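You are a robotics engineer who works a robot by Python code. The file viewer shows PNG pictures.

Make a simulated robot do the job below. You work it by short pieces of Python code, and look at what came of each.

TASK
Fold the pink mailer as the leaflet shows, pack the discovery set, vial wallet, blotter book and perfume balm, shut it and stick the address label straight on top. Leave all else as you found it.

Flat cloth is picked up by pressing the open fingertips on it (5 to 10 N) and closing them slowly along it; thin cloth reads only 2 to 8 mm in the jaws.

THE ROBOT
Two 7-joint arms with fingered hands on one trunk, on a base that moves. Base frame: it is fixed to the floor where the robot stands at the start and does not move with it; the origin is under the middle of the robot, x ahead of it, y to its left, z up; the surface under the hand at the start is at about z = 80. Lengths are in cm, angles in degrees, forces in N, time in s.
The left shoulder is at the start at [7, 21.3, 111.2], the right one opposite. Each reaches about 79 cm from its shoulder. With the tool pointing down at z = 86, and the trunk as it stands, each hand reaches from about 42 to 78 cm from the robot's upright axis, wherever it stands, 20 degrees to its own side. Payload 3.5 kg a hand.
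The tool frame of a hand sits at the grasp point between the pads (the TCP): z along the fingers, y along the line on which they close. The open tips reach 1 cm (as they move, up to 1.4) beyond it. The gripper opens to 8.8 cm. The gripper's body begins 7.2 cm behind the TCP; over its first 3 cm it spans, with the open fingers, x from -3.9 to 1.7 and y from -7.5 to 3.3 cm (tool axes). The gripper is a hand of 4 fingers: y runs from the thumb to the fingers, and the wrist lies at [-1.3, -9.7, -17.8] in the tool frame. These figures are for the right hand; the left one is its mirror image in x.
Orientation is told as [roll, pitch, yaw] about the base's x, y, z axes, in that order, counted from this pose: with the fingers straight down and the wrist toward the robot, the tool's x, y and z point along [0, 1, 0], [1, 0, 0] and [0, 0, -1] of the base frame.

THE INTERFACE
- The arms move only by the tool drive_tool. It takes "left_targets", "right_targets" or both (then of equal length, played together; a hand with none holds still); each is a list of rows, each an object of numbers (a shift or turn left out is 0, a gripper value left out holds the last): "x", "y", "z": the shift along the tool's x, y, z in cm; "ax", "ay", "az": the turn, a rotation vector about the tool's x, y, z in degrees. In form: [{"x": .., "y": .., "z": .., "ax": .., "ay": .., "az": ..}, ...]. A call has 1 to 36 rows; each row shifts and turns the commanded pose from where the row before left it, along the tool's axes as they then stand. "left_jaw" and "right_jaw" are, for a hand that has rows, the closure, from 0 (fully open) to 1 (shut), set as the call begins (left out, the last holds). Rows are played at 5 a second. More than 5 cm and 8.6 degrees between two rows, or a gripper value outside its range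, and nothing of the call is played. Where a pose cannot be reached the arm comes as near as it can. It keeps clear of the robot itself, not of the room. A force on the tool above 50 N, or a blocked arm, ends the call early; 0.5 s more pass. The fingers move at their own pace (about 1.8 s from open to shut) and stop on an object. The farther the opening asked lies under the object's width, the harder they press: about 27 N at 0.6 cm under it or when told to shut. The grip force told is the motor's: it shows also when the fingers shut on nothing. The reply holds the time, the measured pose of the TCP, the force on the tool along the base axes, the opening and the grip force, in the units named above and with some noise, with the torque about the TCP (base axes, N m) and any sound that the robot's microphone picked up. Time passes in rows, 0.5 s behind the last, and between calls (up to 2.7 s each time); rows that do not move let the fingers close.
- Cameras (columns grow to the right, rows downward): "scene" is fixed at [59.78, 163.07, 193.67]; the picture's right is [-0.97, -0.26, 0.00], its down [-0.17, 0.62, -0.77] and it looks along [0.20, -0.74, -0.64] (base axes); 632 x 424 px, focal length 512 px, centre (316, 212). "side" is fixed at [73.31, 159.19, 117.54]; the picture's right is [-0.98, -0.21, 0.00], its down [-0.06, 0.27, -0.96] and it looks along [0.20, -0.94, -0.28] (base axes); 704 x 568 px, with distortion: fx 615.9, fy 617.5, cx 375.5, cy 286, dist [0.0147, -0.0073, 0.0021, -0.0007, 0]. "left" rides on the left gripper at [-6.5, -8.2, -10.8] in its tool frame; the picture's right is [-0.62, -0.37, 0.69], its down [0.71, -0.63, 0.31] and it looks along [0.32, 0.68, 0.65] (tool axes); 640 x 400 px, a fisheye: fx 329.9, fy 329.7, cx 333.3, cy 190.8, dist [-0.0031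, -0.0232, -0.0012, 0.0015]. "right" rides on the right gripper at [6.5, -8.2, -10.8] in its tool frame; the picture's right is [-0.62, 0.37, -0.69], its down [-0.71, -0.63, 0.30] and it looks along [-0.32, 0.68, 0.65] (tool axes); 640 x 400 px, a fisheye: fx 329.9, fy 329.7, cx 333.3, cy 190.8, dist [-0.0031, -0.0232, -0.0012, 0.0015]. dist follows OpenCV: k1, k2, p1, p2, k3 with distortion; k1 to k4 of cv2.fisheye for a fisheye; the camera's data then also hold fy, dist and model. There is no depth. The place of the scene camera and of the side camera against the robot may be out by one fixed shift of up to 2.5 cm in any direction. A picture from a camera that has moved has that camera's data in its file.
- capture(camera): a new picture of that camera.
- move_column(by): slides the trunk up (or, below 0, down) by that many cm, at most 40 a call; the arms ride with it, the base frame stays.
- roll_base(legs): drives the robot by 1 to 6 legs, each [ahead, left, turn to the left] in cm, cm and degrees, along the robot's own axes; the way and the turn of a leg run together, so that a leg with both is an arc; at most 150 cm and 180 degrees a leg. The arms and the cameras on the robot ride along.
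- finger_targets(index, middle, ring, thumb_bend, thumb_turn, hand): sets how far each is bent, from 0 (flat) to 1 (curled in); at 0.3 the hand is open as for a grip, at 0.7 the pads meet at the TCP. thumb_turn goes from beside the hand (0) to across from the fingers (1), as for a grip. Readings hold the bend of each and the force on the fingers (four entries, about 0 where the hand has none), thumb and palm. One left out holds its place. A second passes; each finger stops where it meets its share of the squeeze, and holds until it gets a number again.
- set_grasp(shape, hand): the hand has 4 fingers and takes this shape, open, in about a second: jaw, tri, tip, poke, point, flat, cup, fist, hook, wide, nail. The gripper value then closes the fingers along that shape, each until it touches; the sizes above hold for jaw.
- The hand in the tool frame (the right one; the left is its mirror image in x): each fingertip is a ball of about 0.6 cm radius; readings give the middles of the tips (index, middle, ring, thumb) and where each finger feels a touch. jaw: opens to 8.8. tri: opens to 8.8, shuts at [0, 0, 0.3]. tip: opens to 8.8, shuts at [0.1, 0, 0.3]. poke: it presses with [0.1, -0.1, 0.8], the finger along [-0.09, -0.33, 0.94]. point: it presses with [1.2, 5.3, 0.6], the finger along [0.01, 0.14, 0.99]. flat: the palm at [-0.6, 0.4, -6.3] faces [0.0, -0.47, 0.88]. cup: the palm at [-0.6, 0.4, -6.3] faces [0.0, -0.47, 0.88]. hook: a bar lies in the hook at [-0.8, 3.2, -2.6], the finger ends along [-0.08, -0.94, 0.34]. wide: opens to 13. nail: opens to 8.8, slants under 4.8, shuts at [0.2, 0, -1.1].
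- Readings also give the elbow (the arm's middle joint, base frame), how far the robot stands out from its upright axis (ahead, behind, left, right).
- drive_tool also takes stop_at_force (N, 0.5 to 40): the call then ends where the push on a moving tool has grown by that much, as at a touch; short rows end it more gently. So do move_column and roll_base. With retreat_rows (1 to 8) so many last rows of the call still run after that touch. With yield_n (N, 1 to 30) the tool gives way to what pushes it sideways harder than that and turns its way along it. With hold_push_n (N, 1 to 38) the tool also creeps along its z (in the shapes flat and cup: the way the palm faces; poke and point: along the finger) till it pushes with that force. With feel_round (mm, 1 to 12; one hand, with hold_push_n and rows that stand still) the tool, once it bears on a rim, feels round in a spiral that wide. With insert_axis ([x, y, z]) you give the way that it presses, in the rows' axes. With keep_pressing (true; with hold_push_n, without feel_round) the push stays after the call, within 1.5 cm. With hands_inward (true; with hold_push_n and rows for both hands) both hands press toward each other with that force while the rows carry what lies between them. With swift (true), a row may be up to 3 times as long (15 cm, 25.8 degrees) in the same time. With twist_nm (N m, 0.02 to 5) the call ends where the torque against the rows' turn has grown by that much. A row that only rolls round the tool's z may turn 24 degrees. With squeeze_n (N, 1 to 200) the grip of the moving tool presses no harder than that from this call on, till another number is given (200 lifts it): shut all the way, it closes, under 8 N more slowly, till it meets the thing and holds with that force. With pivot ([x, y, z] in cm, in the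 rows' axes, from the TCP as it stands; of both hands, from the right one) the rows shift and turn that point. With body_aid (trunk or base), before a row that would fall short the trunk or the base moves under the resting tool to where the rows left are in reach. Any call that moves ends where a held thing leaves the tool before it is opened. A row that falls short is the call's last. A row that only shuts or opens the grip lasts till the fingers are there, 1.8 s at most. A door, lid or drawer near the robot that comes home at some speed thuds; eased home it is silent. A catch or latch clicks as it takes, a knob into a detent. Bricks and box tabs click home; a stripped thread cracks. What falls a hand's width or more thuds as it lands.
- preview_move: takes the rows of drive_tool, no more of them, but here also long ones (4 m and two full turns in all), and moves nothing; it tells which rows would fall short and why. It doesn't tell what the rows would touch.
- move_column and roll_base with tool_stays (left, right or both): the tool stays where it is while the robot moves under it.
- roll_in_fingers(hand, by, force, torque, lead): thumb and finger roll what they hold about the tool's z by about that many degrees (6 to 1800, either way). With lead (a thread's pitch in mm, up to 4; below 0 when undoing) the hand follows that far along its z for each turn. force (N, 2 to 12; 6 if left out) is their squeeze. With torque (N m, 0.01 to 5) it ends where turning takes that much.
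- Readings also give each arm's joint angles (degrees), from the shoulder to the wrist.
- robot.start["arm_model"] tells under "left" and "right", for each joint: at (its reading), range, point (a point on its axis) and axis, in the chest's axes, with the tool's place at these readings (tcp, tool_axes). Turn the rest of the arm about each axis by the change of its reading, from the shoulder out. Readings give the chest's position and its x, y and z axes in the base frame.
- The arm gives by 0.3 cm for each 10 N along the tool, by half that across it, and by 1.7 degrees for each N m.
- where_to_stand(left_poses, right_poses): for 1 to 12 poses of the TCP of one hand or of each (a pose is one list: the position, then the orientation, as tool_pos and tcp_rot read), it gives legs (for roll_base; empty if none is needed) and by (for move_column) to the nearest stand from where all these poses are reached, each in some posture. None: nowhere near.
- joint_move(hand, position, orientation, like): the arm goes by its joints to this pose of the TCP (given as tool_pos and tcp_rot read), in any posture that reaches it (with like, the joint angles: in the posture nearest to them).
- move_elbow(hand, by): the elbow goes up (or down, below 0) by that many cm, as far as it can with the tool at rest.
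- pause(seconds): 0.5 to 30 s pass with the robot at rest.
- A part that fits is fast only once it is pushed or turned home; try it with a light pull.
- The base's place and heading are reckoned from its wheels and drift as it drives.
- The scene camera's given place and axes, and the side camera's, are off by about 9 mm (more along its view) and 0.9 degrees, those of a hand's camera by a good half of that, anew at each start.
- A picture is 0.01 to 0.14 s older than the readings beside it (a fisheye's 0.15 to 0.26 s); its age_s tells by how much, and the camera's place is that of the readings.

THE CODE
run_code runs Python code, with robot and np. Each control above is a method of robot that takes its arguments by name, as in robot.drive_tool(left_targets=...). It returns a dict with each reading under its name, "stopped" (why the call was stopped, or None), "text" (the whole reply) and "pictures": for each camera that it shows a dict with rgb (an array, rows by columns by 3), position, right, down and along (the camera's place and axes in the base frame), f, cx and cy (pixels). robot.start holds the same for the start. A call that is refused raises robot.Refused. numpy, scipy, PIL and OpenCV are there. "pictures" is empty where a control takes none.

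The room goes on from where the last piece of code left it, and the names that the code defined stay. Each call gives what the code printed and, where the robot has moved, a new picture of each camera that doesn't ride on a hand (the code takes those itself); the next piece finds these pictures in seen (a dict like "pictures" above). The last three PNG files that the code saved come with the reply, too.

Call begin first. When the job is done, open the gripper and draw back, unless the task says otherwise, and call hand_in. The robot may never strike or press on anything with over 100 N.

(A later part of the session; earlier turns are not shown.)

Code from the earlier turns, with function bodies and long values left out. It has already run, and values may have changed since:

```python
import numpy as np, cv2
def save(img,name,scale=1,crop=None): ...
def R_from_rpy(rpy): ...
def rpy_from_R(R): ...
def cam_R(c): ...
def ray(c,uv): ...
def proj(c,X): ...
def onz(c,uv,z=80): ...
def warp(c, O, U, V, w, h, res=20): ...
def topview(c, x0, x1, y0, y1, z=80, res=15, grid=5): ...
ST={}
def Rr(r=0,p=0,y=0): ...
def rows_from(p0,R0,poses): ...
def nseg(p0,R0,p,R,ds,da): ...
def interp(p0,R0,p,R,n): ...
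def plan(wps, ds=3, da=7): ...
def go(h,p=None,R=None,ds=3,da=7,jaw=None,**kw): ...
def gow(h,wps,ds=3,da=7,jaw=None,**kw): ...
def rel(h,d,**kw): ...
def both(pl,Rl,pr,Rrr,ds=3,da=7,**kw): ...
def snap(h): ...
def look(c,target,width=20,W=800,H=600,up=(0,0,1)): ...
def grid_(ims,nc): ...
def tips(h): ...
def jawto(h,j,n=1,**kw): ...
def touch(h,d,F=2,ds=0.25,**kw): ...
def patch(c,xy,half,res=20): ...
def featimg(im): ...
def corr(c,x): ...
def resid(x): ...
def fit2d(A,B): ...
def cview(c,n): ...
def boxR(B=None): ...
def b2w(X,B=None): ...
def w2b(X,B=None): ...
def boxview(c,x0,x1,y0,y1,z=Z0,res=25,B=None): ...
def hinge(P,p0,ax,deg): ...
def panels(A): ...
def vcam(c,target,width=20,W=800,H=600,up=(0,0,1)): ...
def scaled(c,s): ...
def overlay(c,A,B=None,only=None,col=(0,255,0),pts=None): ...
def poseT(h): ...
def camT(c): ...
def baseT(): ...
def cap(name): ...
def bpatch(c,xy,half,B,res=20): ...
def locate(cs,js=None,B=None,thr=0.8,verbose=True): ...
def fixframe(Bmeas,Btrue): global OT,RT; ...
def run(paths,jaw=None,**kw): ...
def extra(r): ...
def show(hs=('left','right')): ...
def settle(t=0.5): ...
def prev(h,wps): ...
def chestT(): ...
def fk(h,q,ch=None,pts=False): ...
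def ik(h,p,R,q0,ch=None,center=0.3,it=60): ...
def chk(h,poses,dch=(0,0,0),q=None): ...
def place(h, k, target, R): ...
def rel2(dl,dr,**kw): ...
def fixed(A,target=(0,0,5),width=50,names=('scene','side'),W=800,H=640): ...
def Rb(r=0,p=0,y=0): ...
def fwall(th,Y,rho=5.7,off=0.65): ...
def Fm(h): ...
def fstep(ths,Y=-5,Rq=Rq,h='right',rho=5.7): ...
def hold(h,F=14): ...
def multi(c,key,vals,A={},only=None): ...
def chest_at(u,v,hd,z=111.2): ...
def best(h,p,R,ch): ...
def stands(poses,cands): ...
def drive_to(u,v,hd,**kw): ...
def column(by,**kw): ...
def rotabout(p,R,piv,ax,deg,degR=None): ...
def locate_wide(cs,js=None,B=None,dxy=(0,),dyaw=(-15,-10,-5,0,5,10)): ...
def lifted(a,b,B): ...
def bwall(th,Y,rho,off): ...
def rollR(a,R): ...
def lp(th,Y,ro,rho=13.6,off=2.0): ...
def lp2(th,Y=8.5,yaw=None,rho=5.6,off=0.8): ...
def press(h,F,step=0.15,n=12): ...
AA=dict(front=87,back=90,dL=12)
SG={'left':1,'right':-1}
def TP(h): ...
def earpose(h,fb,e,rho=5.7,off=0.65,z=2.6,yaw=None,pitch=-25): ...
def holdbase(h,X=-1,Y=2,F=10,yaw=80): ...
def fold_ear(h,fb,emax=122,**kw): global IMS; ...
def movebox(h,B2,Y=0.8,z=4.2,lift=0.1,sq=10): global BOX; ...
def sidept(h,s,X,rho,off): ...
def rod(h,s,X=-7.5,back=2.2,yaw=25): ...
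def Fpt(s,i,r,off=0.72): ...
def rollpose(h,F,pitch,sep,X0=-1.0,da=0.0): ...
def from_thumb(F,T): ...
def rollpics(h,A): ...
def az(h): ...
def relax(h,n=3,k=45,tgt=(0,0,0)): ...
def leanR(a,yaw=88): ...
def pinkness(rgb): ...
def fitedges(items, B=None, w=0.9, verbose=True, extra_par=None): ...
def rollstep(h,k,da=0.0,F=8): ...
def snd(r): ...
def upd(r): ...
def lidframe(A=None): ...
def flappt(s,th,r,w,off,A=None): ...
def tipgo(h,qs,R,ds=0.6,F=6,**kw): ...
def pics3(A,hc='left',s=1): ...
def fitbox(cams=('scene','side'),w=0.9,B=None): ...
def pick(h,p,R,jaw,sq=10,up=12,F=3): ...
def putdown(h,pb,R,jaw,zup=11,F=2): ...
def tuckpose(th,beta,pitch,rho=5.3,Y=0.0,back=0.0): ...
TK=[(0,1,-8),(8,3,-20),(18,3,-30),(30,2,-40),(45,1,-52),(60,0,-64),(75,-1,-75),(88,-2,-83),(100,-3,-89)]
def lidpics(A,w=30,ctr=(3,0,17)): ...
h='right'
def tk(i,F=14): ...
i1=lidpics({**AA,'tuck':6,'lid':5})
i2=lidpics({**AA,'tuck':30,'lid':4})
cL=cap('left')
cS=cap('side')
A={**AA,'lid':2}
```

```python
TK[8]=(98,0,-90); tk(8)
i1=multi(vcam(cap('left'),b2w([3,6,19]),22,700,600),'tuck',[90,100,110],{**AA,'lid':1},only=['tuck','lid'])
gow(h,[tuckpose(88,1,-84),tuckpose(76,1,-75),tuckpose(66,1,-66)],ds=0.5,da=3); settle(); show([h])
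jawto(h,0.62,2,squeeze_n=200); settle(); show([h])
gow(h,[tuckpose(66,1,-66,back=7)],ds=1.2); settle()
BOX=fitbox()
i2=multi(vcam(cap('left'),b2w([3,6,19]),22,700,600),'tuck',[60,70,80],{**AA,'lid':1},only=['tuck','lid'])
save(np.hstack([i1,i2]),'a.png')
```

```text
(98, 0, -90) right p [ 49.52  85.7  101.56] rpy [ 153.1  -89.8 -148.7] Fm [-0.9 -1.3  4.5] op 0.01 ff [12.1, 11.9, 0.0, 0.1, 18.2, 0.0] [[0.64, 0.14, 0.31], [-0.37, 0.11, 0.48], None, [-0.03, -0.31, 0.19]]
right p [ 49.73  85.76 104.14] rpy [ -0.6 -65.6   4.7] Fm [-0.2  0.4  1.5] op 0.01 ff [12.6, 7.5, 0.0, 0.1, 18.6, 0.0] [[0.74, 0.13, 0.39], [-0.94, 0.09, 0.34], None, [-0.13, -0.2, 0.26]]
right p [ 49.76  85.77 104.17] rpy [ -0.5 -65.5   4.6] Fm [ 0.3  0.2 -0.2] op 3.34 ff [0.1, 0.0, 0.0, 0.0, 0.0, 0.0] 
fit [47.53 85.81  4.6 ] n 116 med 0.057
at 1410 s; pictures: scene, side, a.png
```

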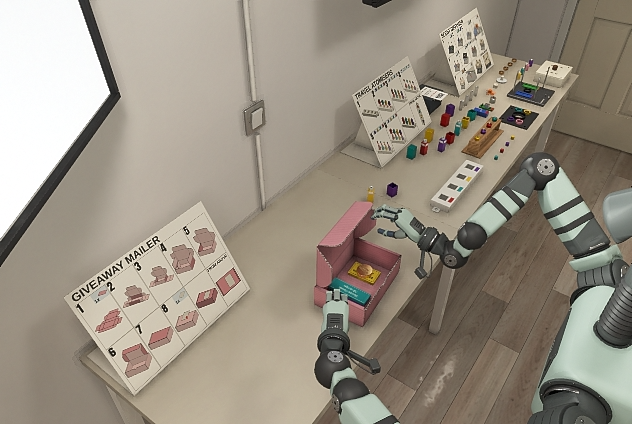

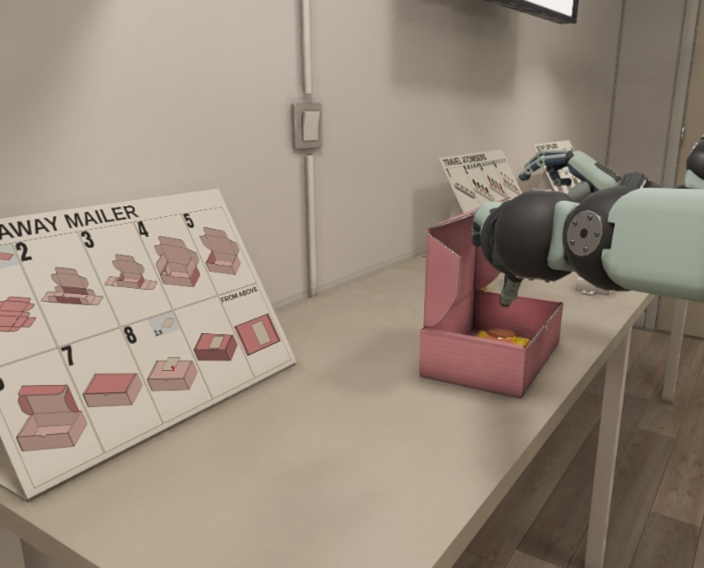

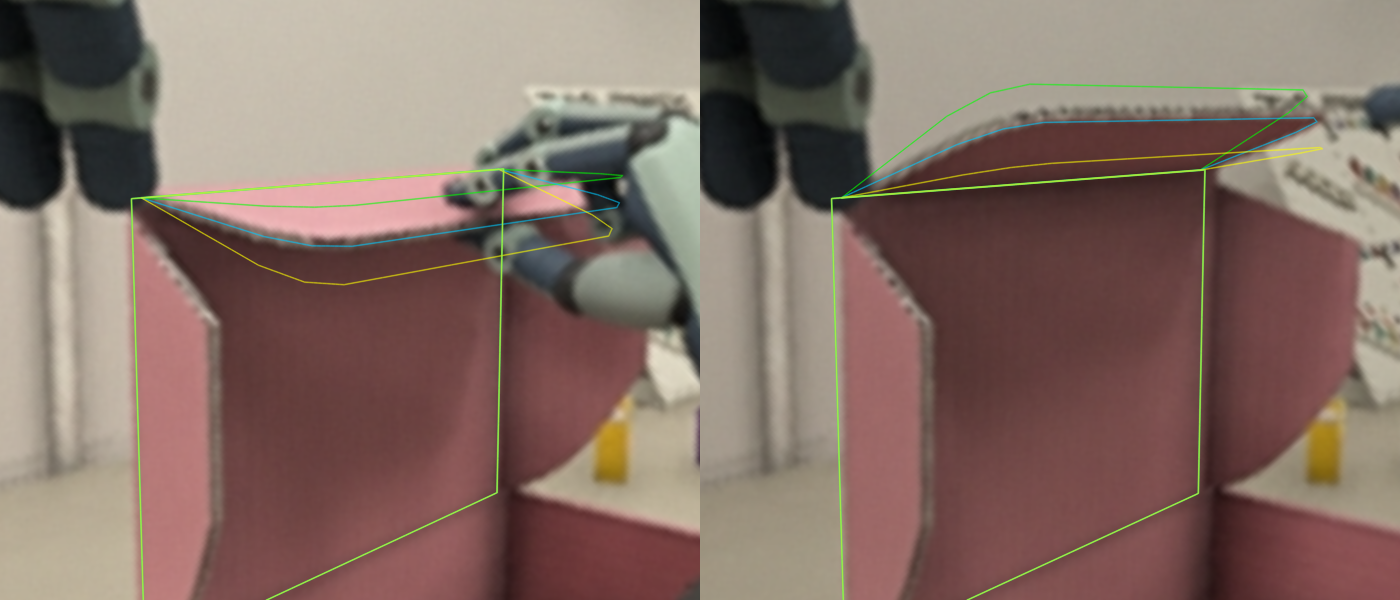

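```python
AA.update(tuck=68,lid=1)
gow('right',[(b2w([-12,-8,25]),Rb(0,-55,15)),(b2w([-12,-27,22]),Rb(0,-45,55))],ds=3)
gow('left',[(b2w([-12,31,22]),Rb(0,-45,-55))],ds=3)
for hh in ('left','right'): upd(robot.set_grasp(shape='point',hand=hh))
RF={'left':Rb(0,-45,-76),'right':Rb(0,-45,76)}
def sqpose(hh,th,lid,r=12.3,w=2.0,off=0.72,dY=0):
    q=flappt(SG[hh],th,r,w,off,{**AA,'lid':lid})+[0,SG[hh]*dY,0]
    R=Rb(0,-45,-76*SG[hh]); return place(hh,TP(hh),b2w(q),R),R
stands([(hh,)+sqpose(hh,95,l) for hh in('left','right') for l in (1,25,55)],[(u,v,4.6,z) for u in (-9,-6,-3) for v in (82,) for z in (110,106,102)])
print(baseT(),w2b(np.r_[baseT()[:2],80]))
```

```text
(-9, 82, 4.6, 110)  l:54 l:64 l:60 r:52 r:62 r:62
(-9, 82, 4.6, 106)  l:56 l:65 l:57 r:54 r:63 r:58
(-9, 82, 4.6, 102)  l:56 l:64 l:54 r:54 r:62 r:55
(-6, 82, 4.6, 110)  l:61 l:60 l:52 r:60 r:61 r:53
(-6, 82, 4.6, 106)  l:62 l:58 l:50 r:60 r:58 r:50
(-6, 82, 4.6, 102)  l:61 l:56 l:47 r:60 r:57 r:48
(-3, 82, 4.6, 110)  l:65 l:51 l:46 r:65 r:52 r:46
(-3, 82, 4.6, 106)  l:63 l:50 l:42 r:63 r:51 r:42
(-3, 82, 4.6, 102)  l:62 l:49 l:39 r:62 r:49 r:40
[-17.93  92.09   3.55] [-64.75  11.51   0.  ]
at 1420 s; pictures: scene, side
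```

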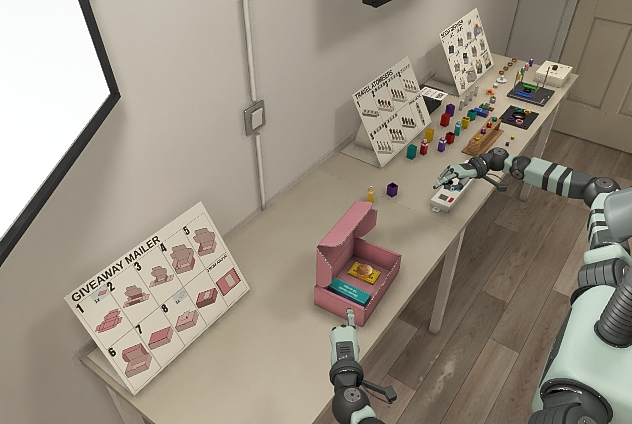

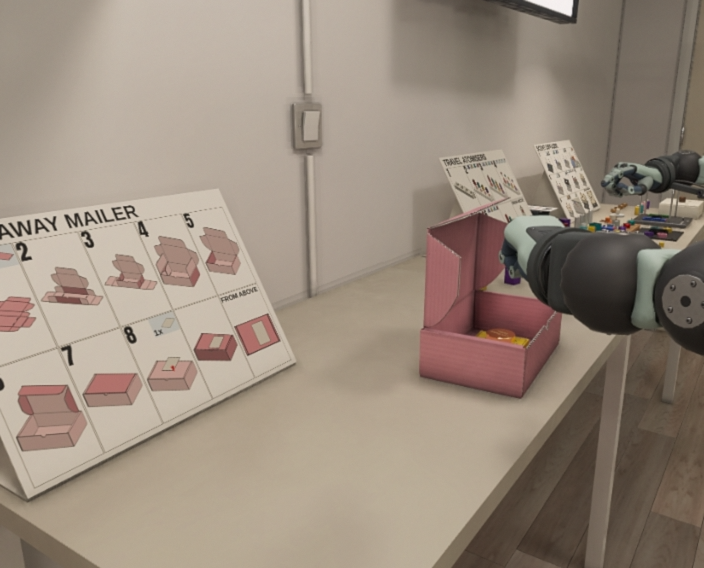

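```python
gow('left',[(b2w([-12,34,20]),Rb(0,-45,-60))])
drive_to(-7,81.5,4.6)
pl,Rl=sqpose('left',90,1,dY=6); pr,Rr_=sqpose('right',90,1,dY=6)
both(pl,Rl,pr,Rr_); settle(); show()
BOX=fitbox(('scene',))
def twopics(A,w=26,ctr=(2,0,12),extra_=True):
    ims=[overlay(vcam(cap(n),b2w(np.array(ctr)+[0,8*SG[n],0]),w,620,680),A) for n in ('left','right')]
    ims.append(overlay(vcam(cap('scene'),b2w(ctr),46,560,680),A))
    return np.hstack(ims)
save(twopics(AA),'a.png')
```

```text
base [-6.83 81.31  4.65]
left p [ 52.15 107.46  95.86] rpy [ -0.4 -44.8 -71. ] Fm [ 0.1 -0.3  0.3] op 0.0 ff [0.0, 0.0, 0.1, 0.0, 0.0, 0.0] 
right p [55.34 65.08 96.01] rpy [  0.3 -45.   80.6] Fm [-0.4 -0.  -0.3] op 8.06 ff [0.0, 0.1, 0.0, 0.0, 0.0, 0.2] 
fit [47.49 85.78  4.63] n 65 med 0.02
at 1426 s; pictures: scene, side, a.png
```

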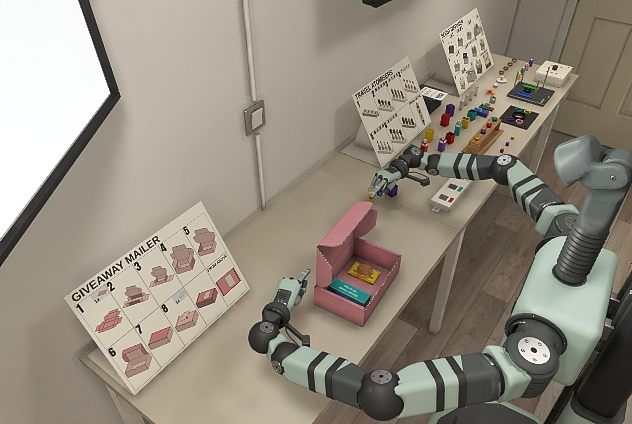

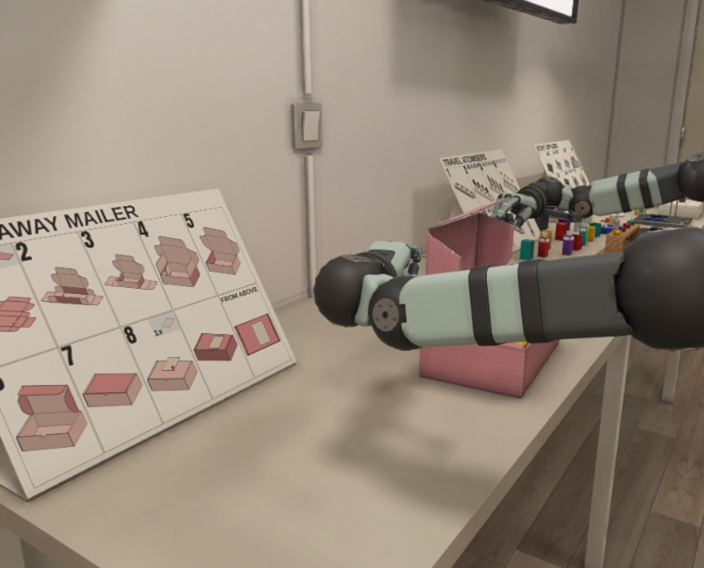

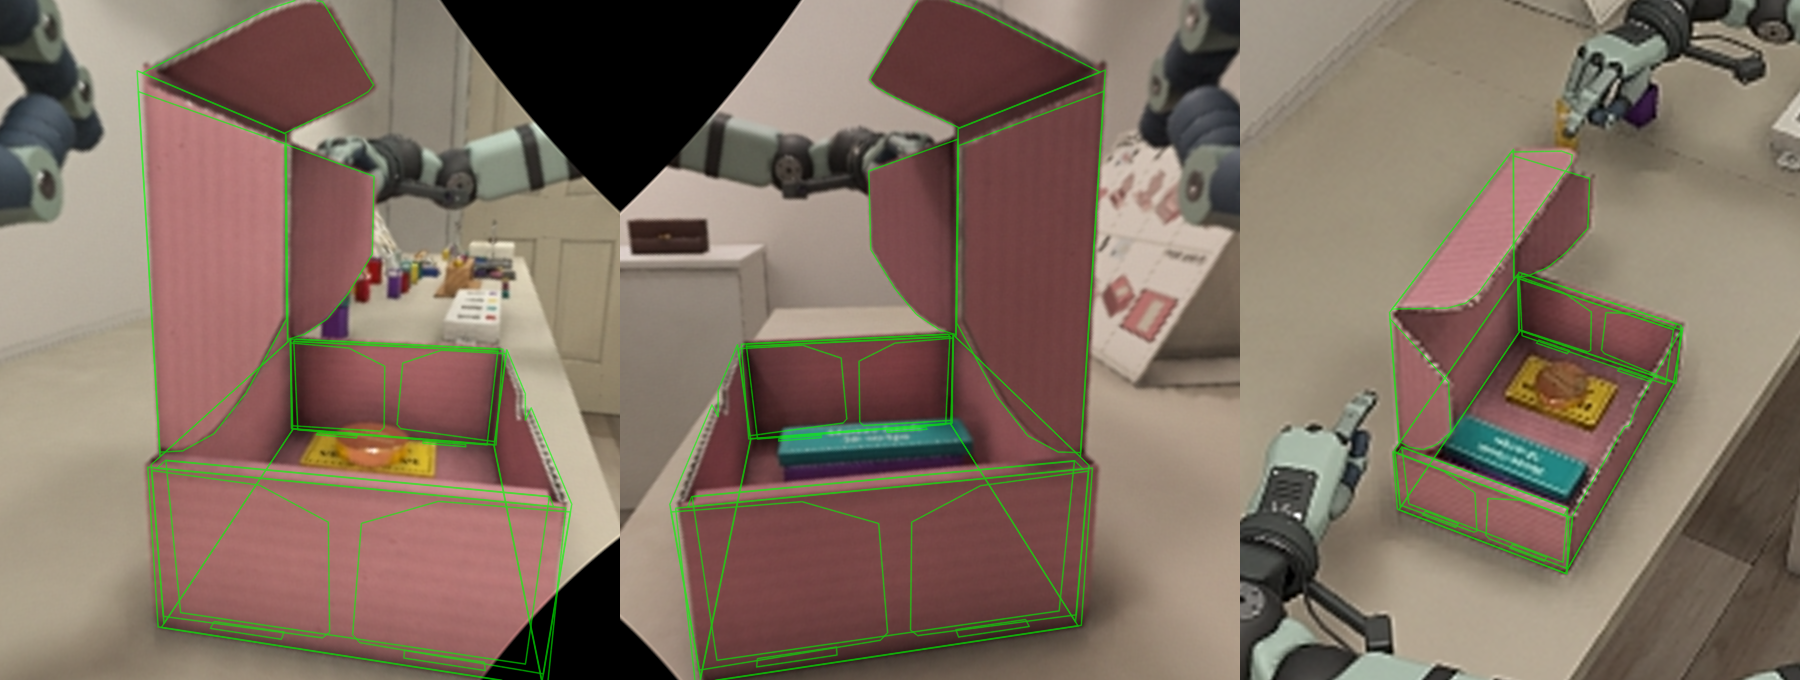

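```python
def sq(th,lid,ds=0.3,F=12,**k):
    pl,Rl=sqpose('left',th,lid,**k); pr,Rr_=sqpose('right',th,lid,**k)
    r=both(pl,Rl,pr,Rr_,ds=ds,da=2,stop_at_force=F); settle()
    print('th',th,'lid',lid,' '.join('%s tip %s F %s ff %s'%(hh[0],w2b(tips(hh)[0]).round(2),(boxR().T@Fm(hh)).round(1),ST[hh+'_finger forces'][0]) for hh in('left','right'))); return r
sq(70,1,ds=1,dY=0.8); sq(75,1); sq(85,1); sq(94,1)
def flappics(A):
    c=cap('scene'); s=cap('side')
    v=vcam(c,b2w([3,0,15]),32,800,800); d=dict(v); d['rgb']=multi(v,'dL',[85,95,105],A); 
    return np.hstack([multi(d,'dR',[85,95,105],A),overlay(vcam(cap('left'),b2w([2,8,13]),22,500,800),A),overlay(vcam(cap('right'),b2w([2,-8,13]),22,500,800),A)])
save(flappics({**AA,'dL':94,'dR':94}),'a.png')
```

```text
th 70 lid 1 l tip [ 6.11 12.72 19.78] F [0.4 0.1 0.2] ff 0.0 r tip [  6.43 -12.77  19.69] F [-0.2  0.1  0.1] ff 0.0
th 75 lid 1 l tip [ 6.11 12.   19.75] F [-0.   1.5  0.6] ff 1.3 r tip [  6.09 -12.08  19.76] F [-0.1 -1.5 -0.1] ff 1.3
th 85 lid 1 l tip [ 5.77 11.64 19.73] F [ 0.6  3.4 -0.1] ff 2.3 r tip [  5.85 -11.51  19.68] F [-0.4 -2.9 -0.6] ff 2.4
th 94 lid 1 l tip [ 5.73 11.27 19.76] F [ 0.2  3.8 -0.9] ff 3.8 r tip [  5.76 -11.44  19.78] F [-0.1 -4.1  0.2] ff 3.8
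at 1434 s; pictures: scene, side, a.png
```

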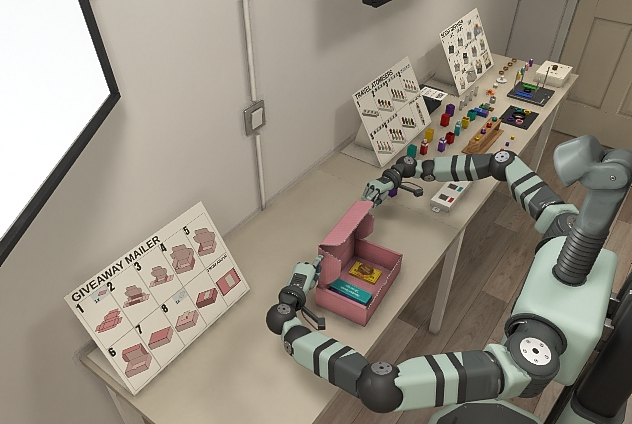

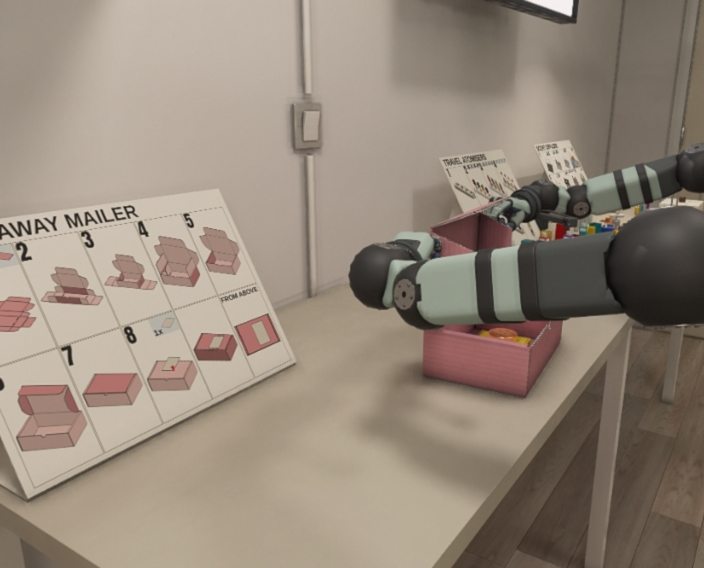

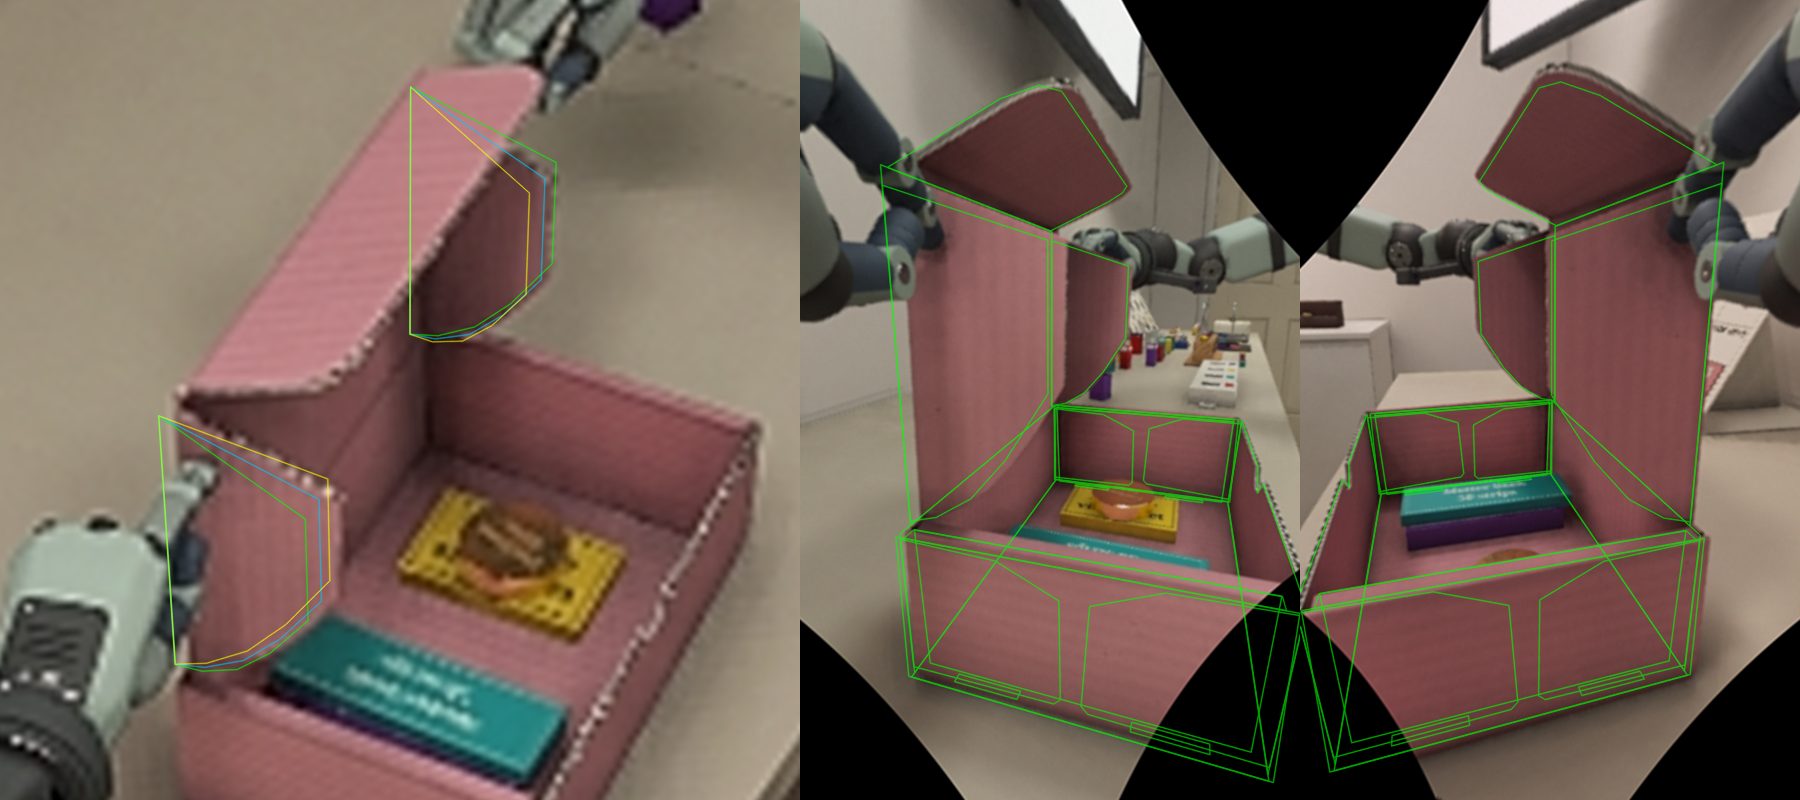

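```python
sq(94,2,r=11.9); sq(94,10,r=11.7); sq(94,18,r=11.5); sq(94,25,r=11.3)
B_=fitbox(('scene',))
save(twopics({**AA,'dL':96,'dR':96,'lid':25},w=24),'a.png')
```

```text
th 94 lid 2 l tip [ 5.7  11.04 19.46] F [0.6 4.8 0.9] ff 4.4 r tip [  5.75 -11.4   19.78] F [-0.1 -5.6  1.8] ff 5.6
th 94 lid 10 l tip [ 3.88 11.14 18.54] F [-0.1  2.5 -0.1] ff 2.3 r tip [  3.84 -11.18  18.27] F [ 0.2 -2.1  0.5] ff 2.2
th 94 lid 18 l tip [ 2.29 11.42 17.71] F [0.1 0.8 0. ] ff 1.2 r tip [  2.47 -11.1   17.78] F [-0.2 -0.9  0.3] ff 0.8
th 94 lid 25 l tip [ 1.5  11.1  16.99] F [0.4 0.6 0.1] ff 1.0 r tip [  1.23 -11.07  16.62] F [-0.2 -0.9  0.1] ff 0.8
fit [47.11 85.57  5.42] n 63 med 0.025
at 1443 s; pictures: scene, side, a.png
```

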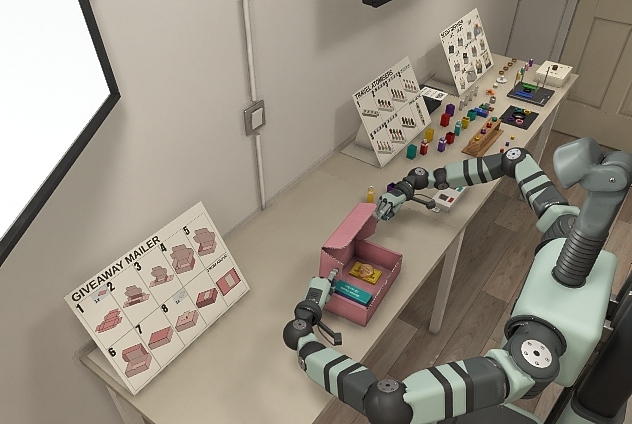

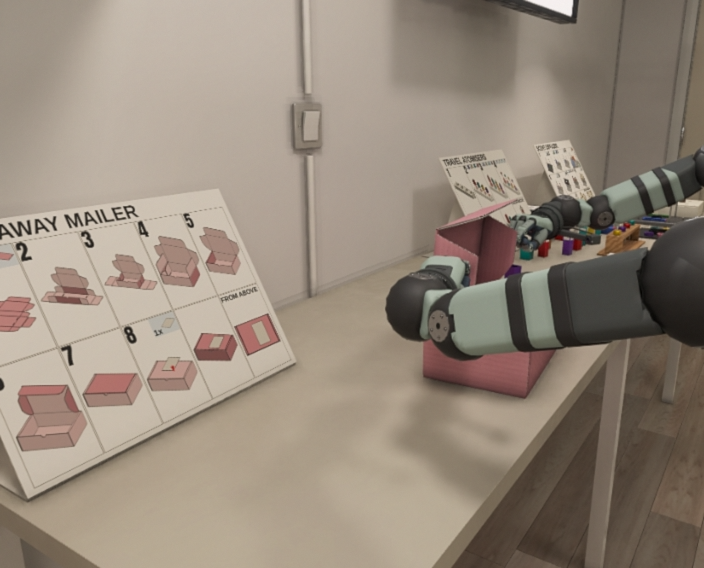

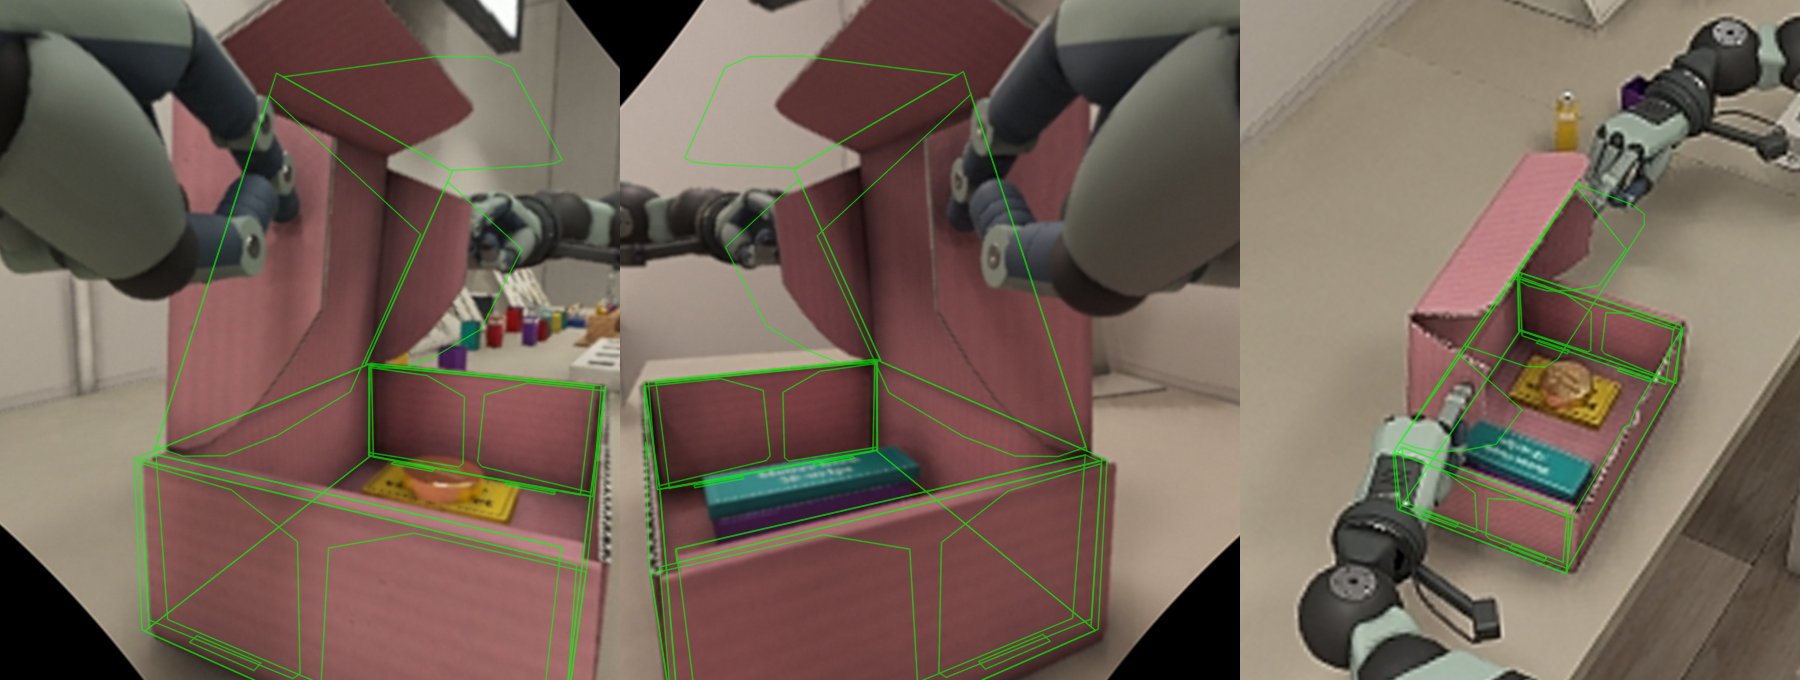

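```python
both(poseT('left')[0]+boxR()@[1.5,6,0.5],None,poseT('right')[0]+boxR()@[1.5,-6,0.5],None,ds=1); settle()
BOX=fitbox(('scene',))
def vgrip(T,Fc,into):
    y=Fc-T; sep=np.linalg.norm(y); y/=sep; z=into-y*(into@y); z/=np.linalg.norm(z); x=np.cross(y,z)
    R=boxR()@np.c_[x,y,z]; j=float(np.clip(1-(sep/2-0.62)/4.38,0,1))
    return b2w((T+Fc)/2)-R@np.array([0,0,0.25]),R,j
def lidax(beta,H=(7.75,0,7.55)):
    b=np.radians(beta); return np.array(H,float),np.array([-np.sin(b),0,np.cos(b)]),np.array([-np.cos(b),0,-np.sin(b)])
def corner(hh,beta,r=11,YT=10.85,w=4.3,gap=0.75,out=0.0):
    H,er,ni=lidax(beta); Y=np.array([0,SG[hh],0.])
    T=H+r*er+w*ni+(YT+out)*Y; Fc=H+r*er-gap*ni+(YT-3.1+out)*Y
    return vgrip(T,Fc,ni*0.5-Y)
for hh in('left','right'):
    p,R,j=corner(hh,5); print(hh,p.round(1),rpy_from_R(R).round(0),j)
stands([(hh,)+corner(hh,b)[:2] for hh in('left','right') for b in (2,30,55,72)],[(u,81.5,5,z) for u in (-7,-3) for z in (110,106,102)])
save(flappics({**AA,'lid':3,'dL':80,'dR':80}),'a.png')
```

```text
fit [47.13 85.51  5.35] n 65 med 0.021
left [51.4 95.5 98.4] [-87.  -4. -26.] 0.4651164223316847
right [53.1 76.5 98.4] [87. -4. 37.] 0.4651164223316847
(-7, 81.5, 5, 110)  l:46 l:55 l:56 l:52 r:42 r:51 r:53 r:51
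(-7, 81.5, 5, 106)  l:49 l:57 l:58 l:54 r:45 r:53 r:55 r:54
(-7, 81.5, 5, 102)  l:50 l:58 l:60 l:57 r:47 r:56 r:57 r:56
(-3, 81.5, 5, 110)  l:55 l:60 l:58 l:52 r:53 r:59 r:57 r:52
(-3, 81.5, 5, 106)  l:57 l:60 l:55 l:55 r:55 r:60 r:56 r:55
(-3, 81.5, 5, 102)  l:58 l:59 l:51 l:50 r:56 r:60 r:53 r:52
at 1445 s; pictures: scene, side, a.png
```

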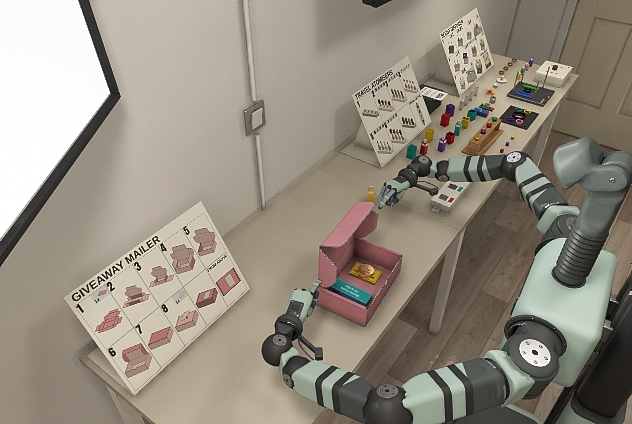

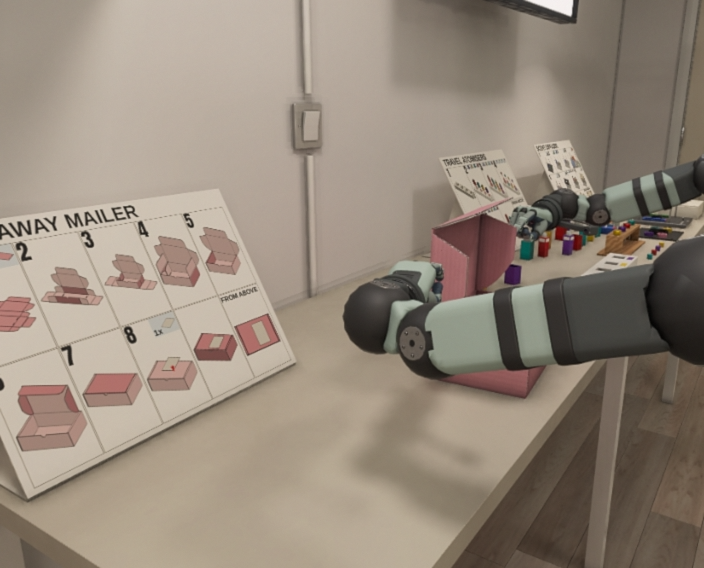

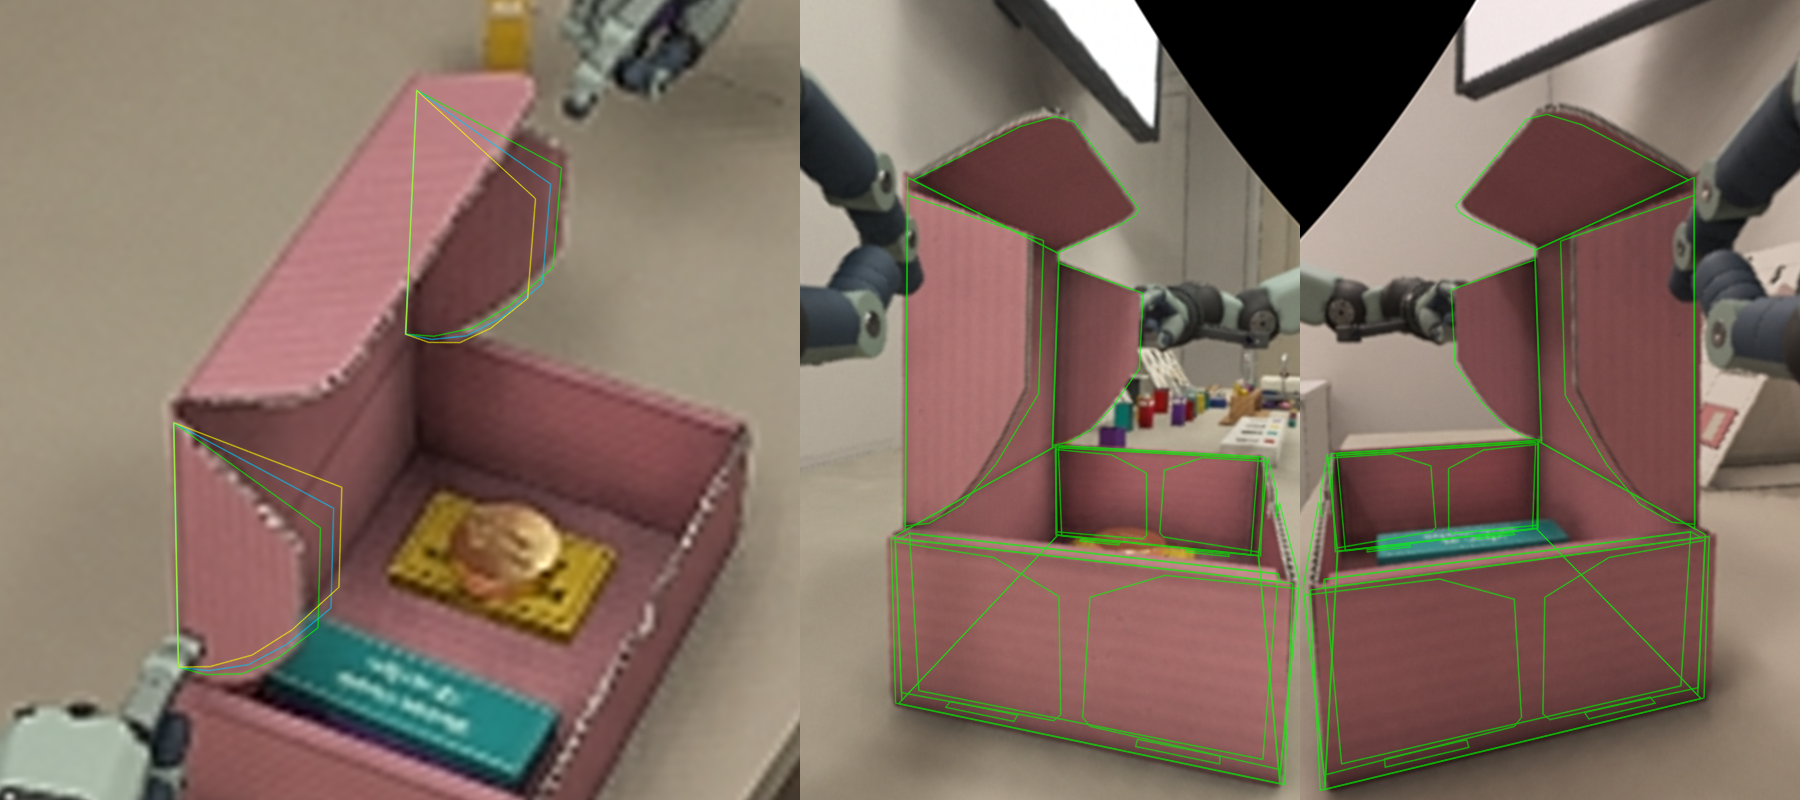

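```python
AA.update(dL=75,dR=75,lid=3)
both(poseT('left')[0]+boxR()@[0,4,2],None,poseT('right')[0]+boxR()@[0,-4,2],None,ds=2)
for hh in ('left','right'): upd(robot.set_grasp(shape='jaw',hand=hh))
cl=corner('left',0,r=11.5,out=9); cr=corner('right',0,r=11.5,out=9)
ok=[prev(hh,[corner(hh,0,r=11.5,out=9)[:2]]+[corner(hh,b)[:2] for b in (2,20,40,57)]) for hh in('left','right')]
if all(ok):
    run(plan({'left':[cl[:2]],'right':[cr[:2]]},3,7),jaw={'left':cl[2],'right':cr[2]}); settle()
    both(*corner('left',0,r=11.5,out=4.5)[:2],*corner('right',0,r=11.5,out=4.5)[:2],ds=1,stop_at_force=3); settle(); show()
    for hh in('left','right'): print(hh,w2b(tips(hh)).round(2))
save(twopics(AA,w=26),'a.png')
```

```text
PREV every row is in reach
PREV every row is in reach
left p [51.87 99.91 98.98] rpy [-89.9  -0.2 -26.4] Fm [ 0.3 -0.2 -0. ] op 4.75 ff [0.0, 0.1, 0.0, 0.1, 0.1, 0.0] 
right p [54.21 72.17 99.21] rpy [90.1  0.1 37.1] Fm [-0.2  0.2  0.2] op 4.66 ff [0.1, 0.0, 0.0, 0.0, 0.0, 0.0] 
left [[ 8.5  12.1  19.54]
 [ 8.41 12.06 18.07]
 [ 8.65 12.33 16.69]
 [ 3.39 15.21 19.  ]]
right [[  8.13 -12.19  19.72]
 [  8.18 -11.97  18.35]
 [  8.34 -12.42  16.91]
 [  3.17 -15.27  19.18]]
at 1456 s; pictures: scene, side, a.png
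```

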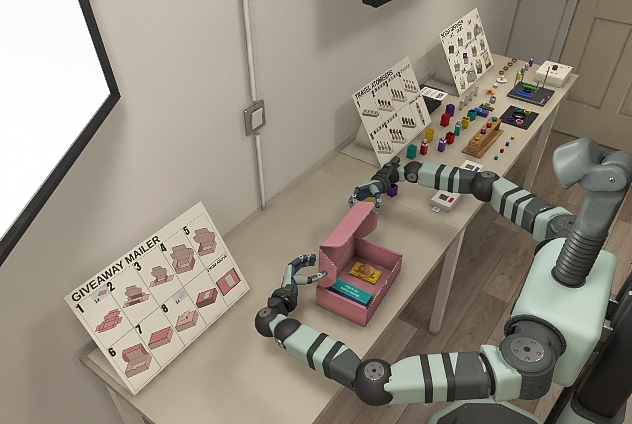

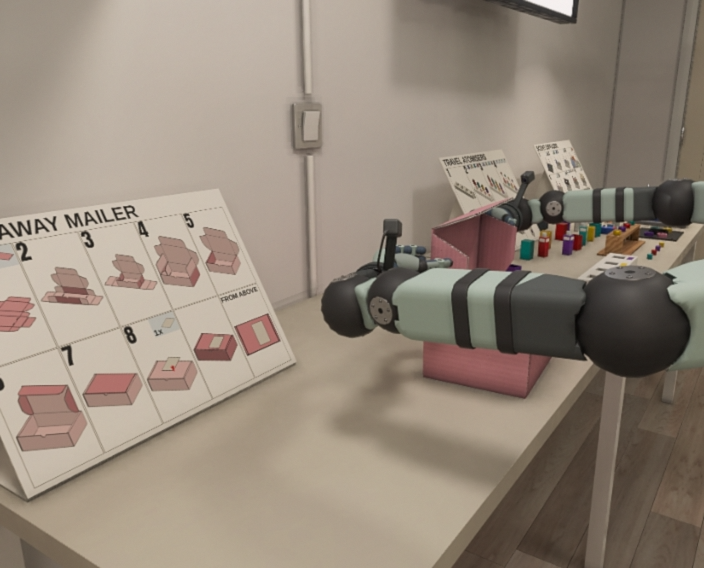

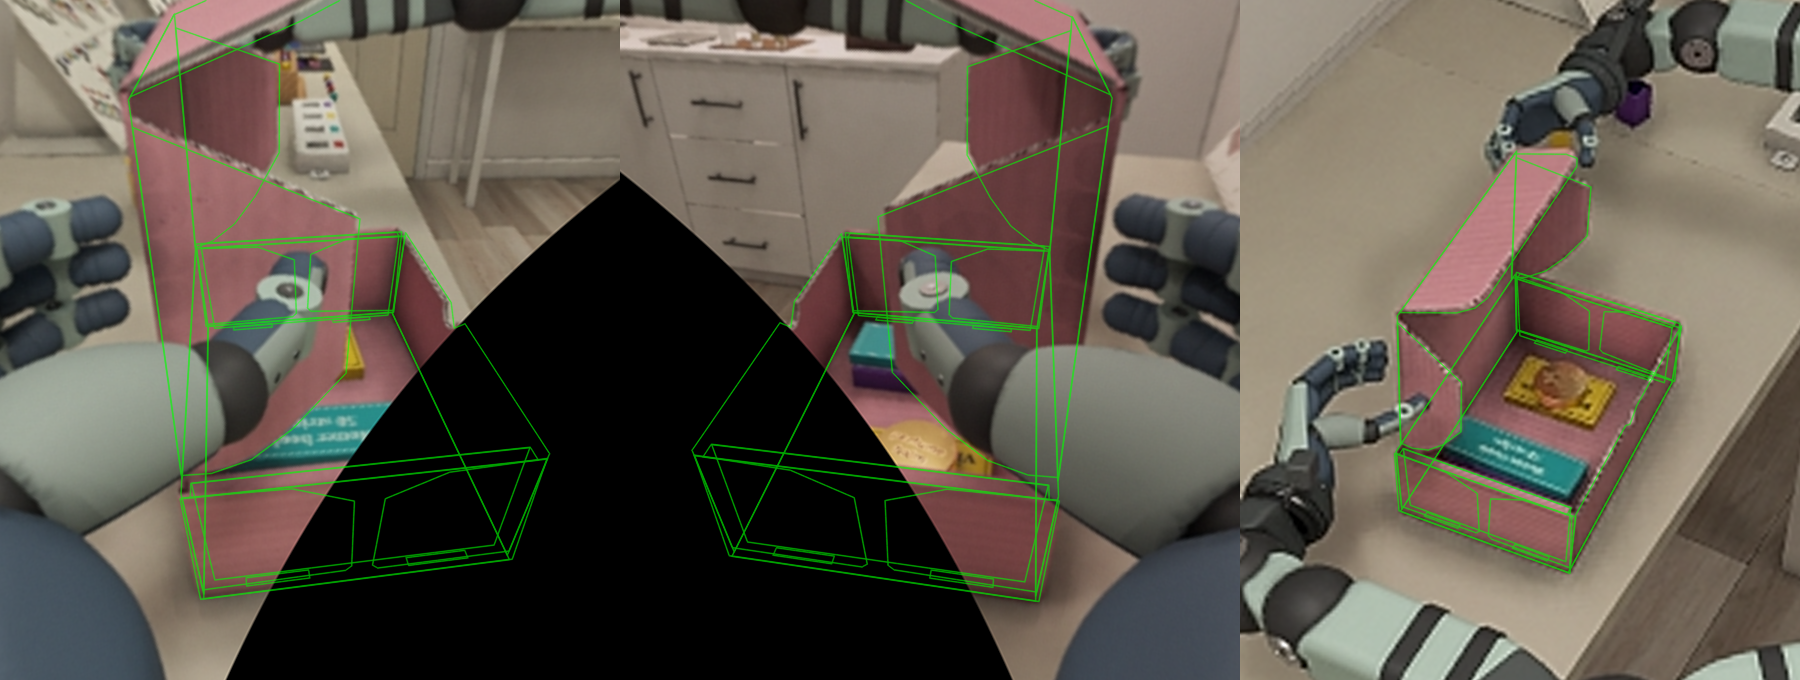

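```python
def cv(beta,ds=0.5,F=8,**k):
    r=both(*corner('left',beta,**k)[:2],*corner('right',beta,**k)[:2],ds=ds,da=2.5,stop_at_force=F); settle()
    print('beta',beta,' '.join('%s th %s F %s ff %s'%(hh[0],w2b(tips(hh)[3]).round(2),(boxR().T@Fm(hh)).round(1),ST[hh+'_finger forces'][:5]) for hh in('left','right'))); return r
cv(-1,r=11.5,out=2); cv(0,r=11.5,out=0.2); cv(10,r=11.3,out=0.2); cv(19,r=11.1,out=0.2)
B_=fitbox(('scene',))
save(twopics({**AA,'lid':20,'dL':97,'dR':97},w=26),'a.png')
```

```text
beta -1 l th [ 3.66 12.93 19.2 ] F [-0.  -0.2 -0.1] ff [0.0, 0.1, 0.0, 0.0, 0.0] r th [  3.67 -12.84  19.03] F [-0.2  0.1  0.1] ff [0.0, 0.1, 0.0, 0.0, 0.0]
beta 0 l th [ 3.28 11.14 18.98] F [-0.4  1.3  0.7] ff [0.0, 0.1, 0.0, 0.1, 1.4] r th [  3.34 -11.02  19.16] F [-0.  -1.1 -0.2] ff [0.1, 0.1, 0.0, 0.1, 0.9]
beta 10 l th [ 1.31 10.95 17.89] F [0.2 1.  0.3] ff [0.1, 0.0, 0.1, 0.0, 1.2] r th [  1.51 -11.06  17.73] F [ 0.3 -0.7  0.8] ff [0.3, 0.2, 0.0, 0.1, 0.7]
beta 19 l th [ 0.13 10.97 16.64] F [0.4 1.1 0.9] ff [0.9, 0.4, 0.0, 0.0, 1.1] r th [  0.27 -11.14  16.73] F [ 0.  -0.5  0.6] ff [0.7, 0.0, 0.0, 0.0, 0.7]
fit [47.   85.47  5.07] n 65 med 0.022
at 1464 s; pictures: scene, side, a.png
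```

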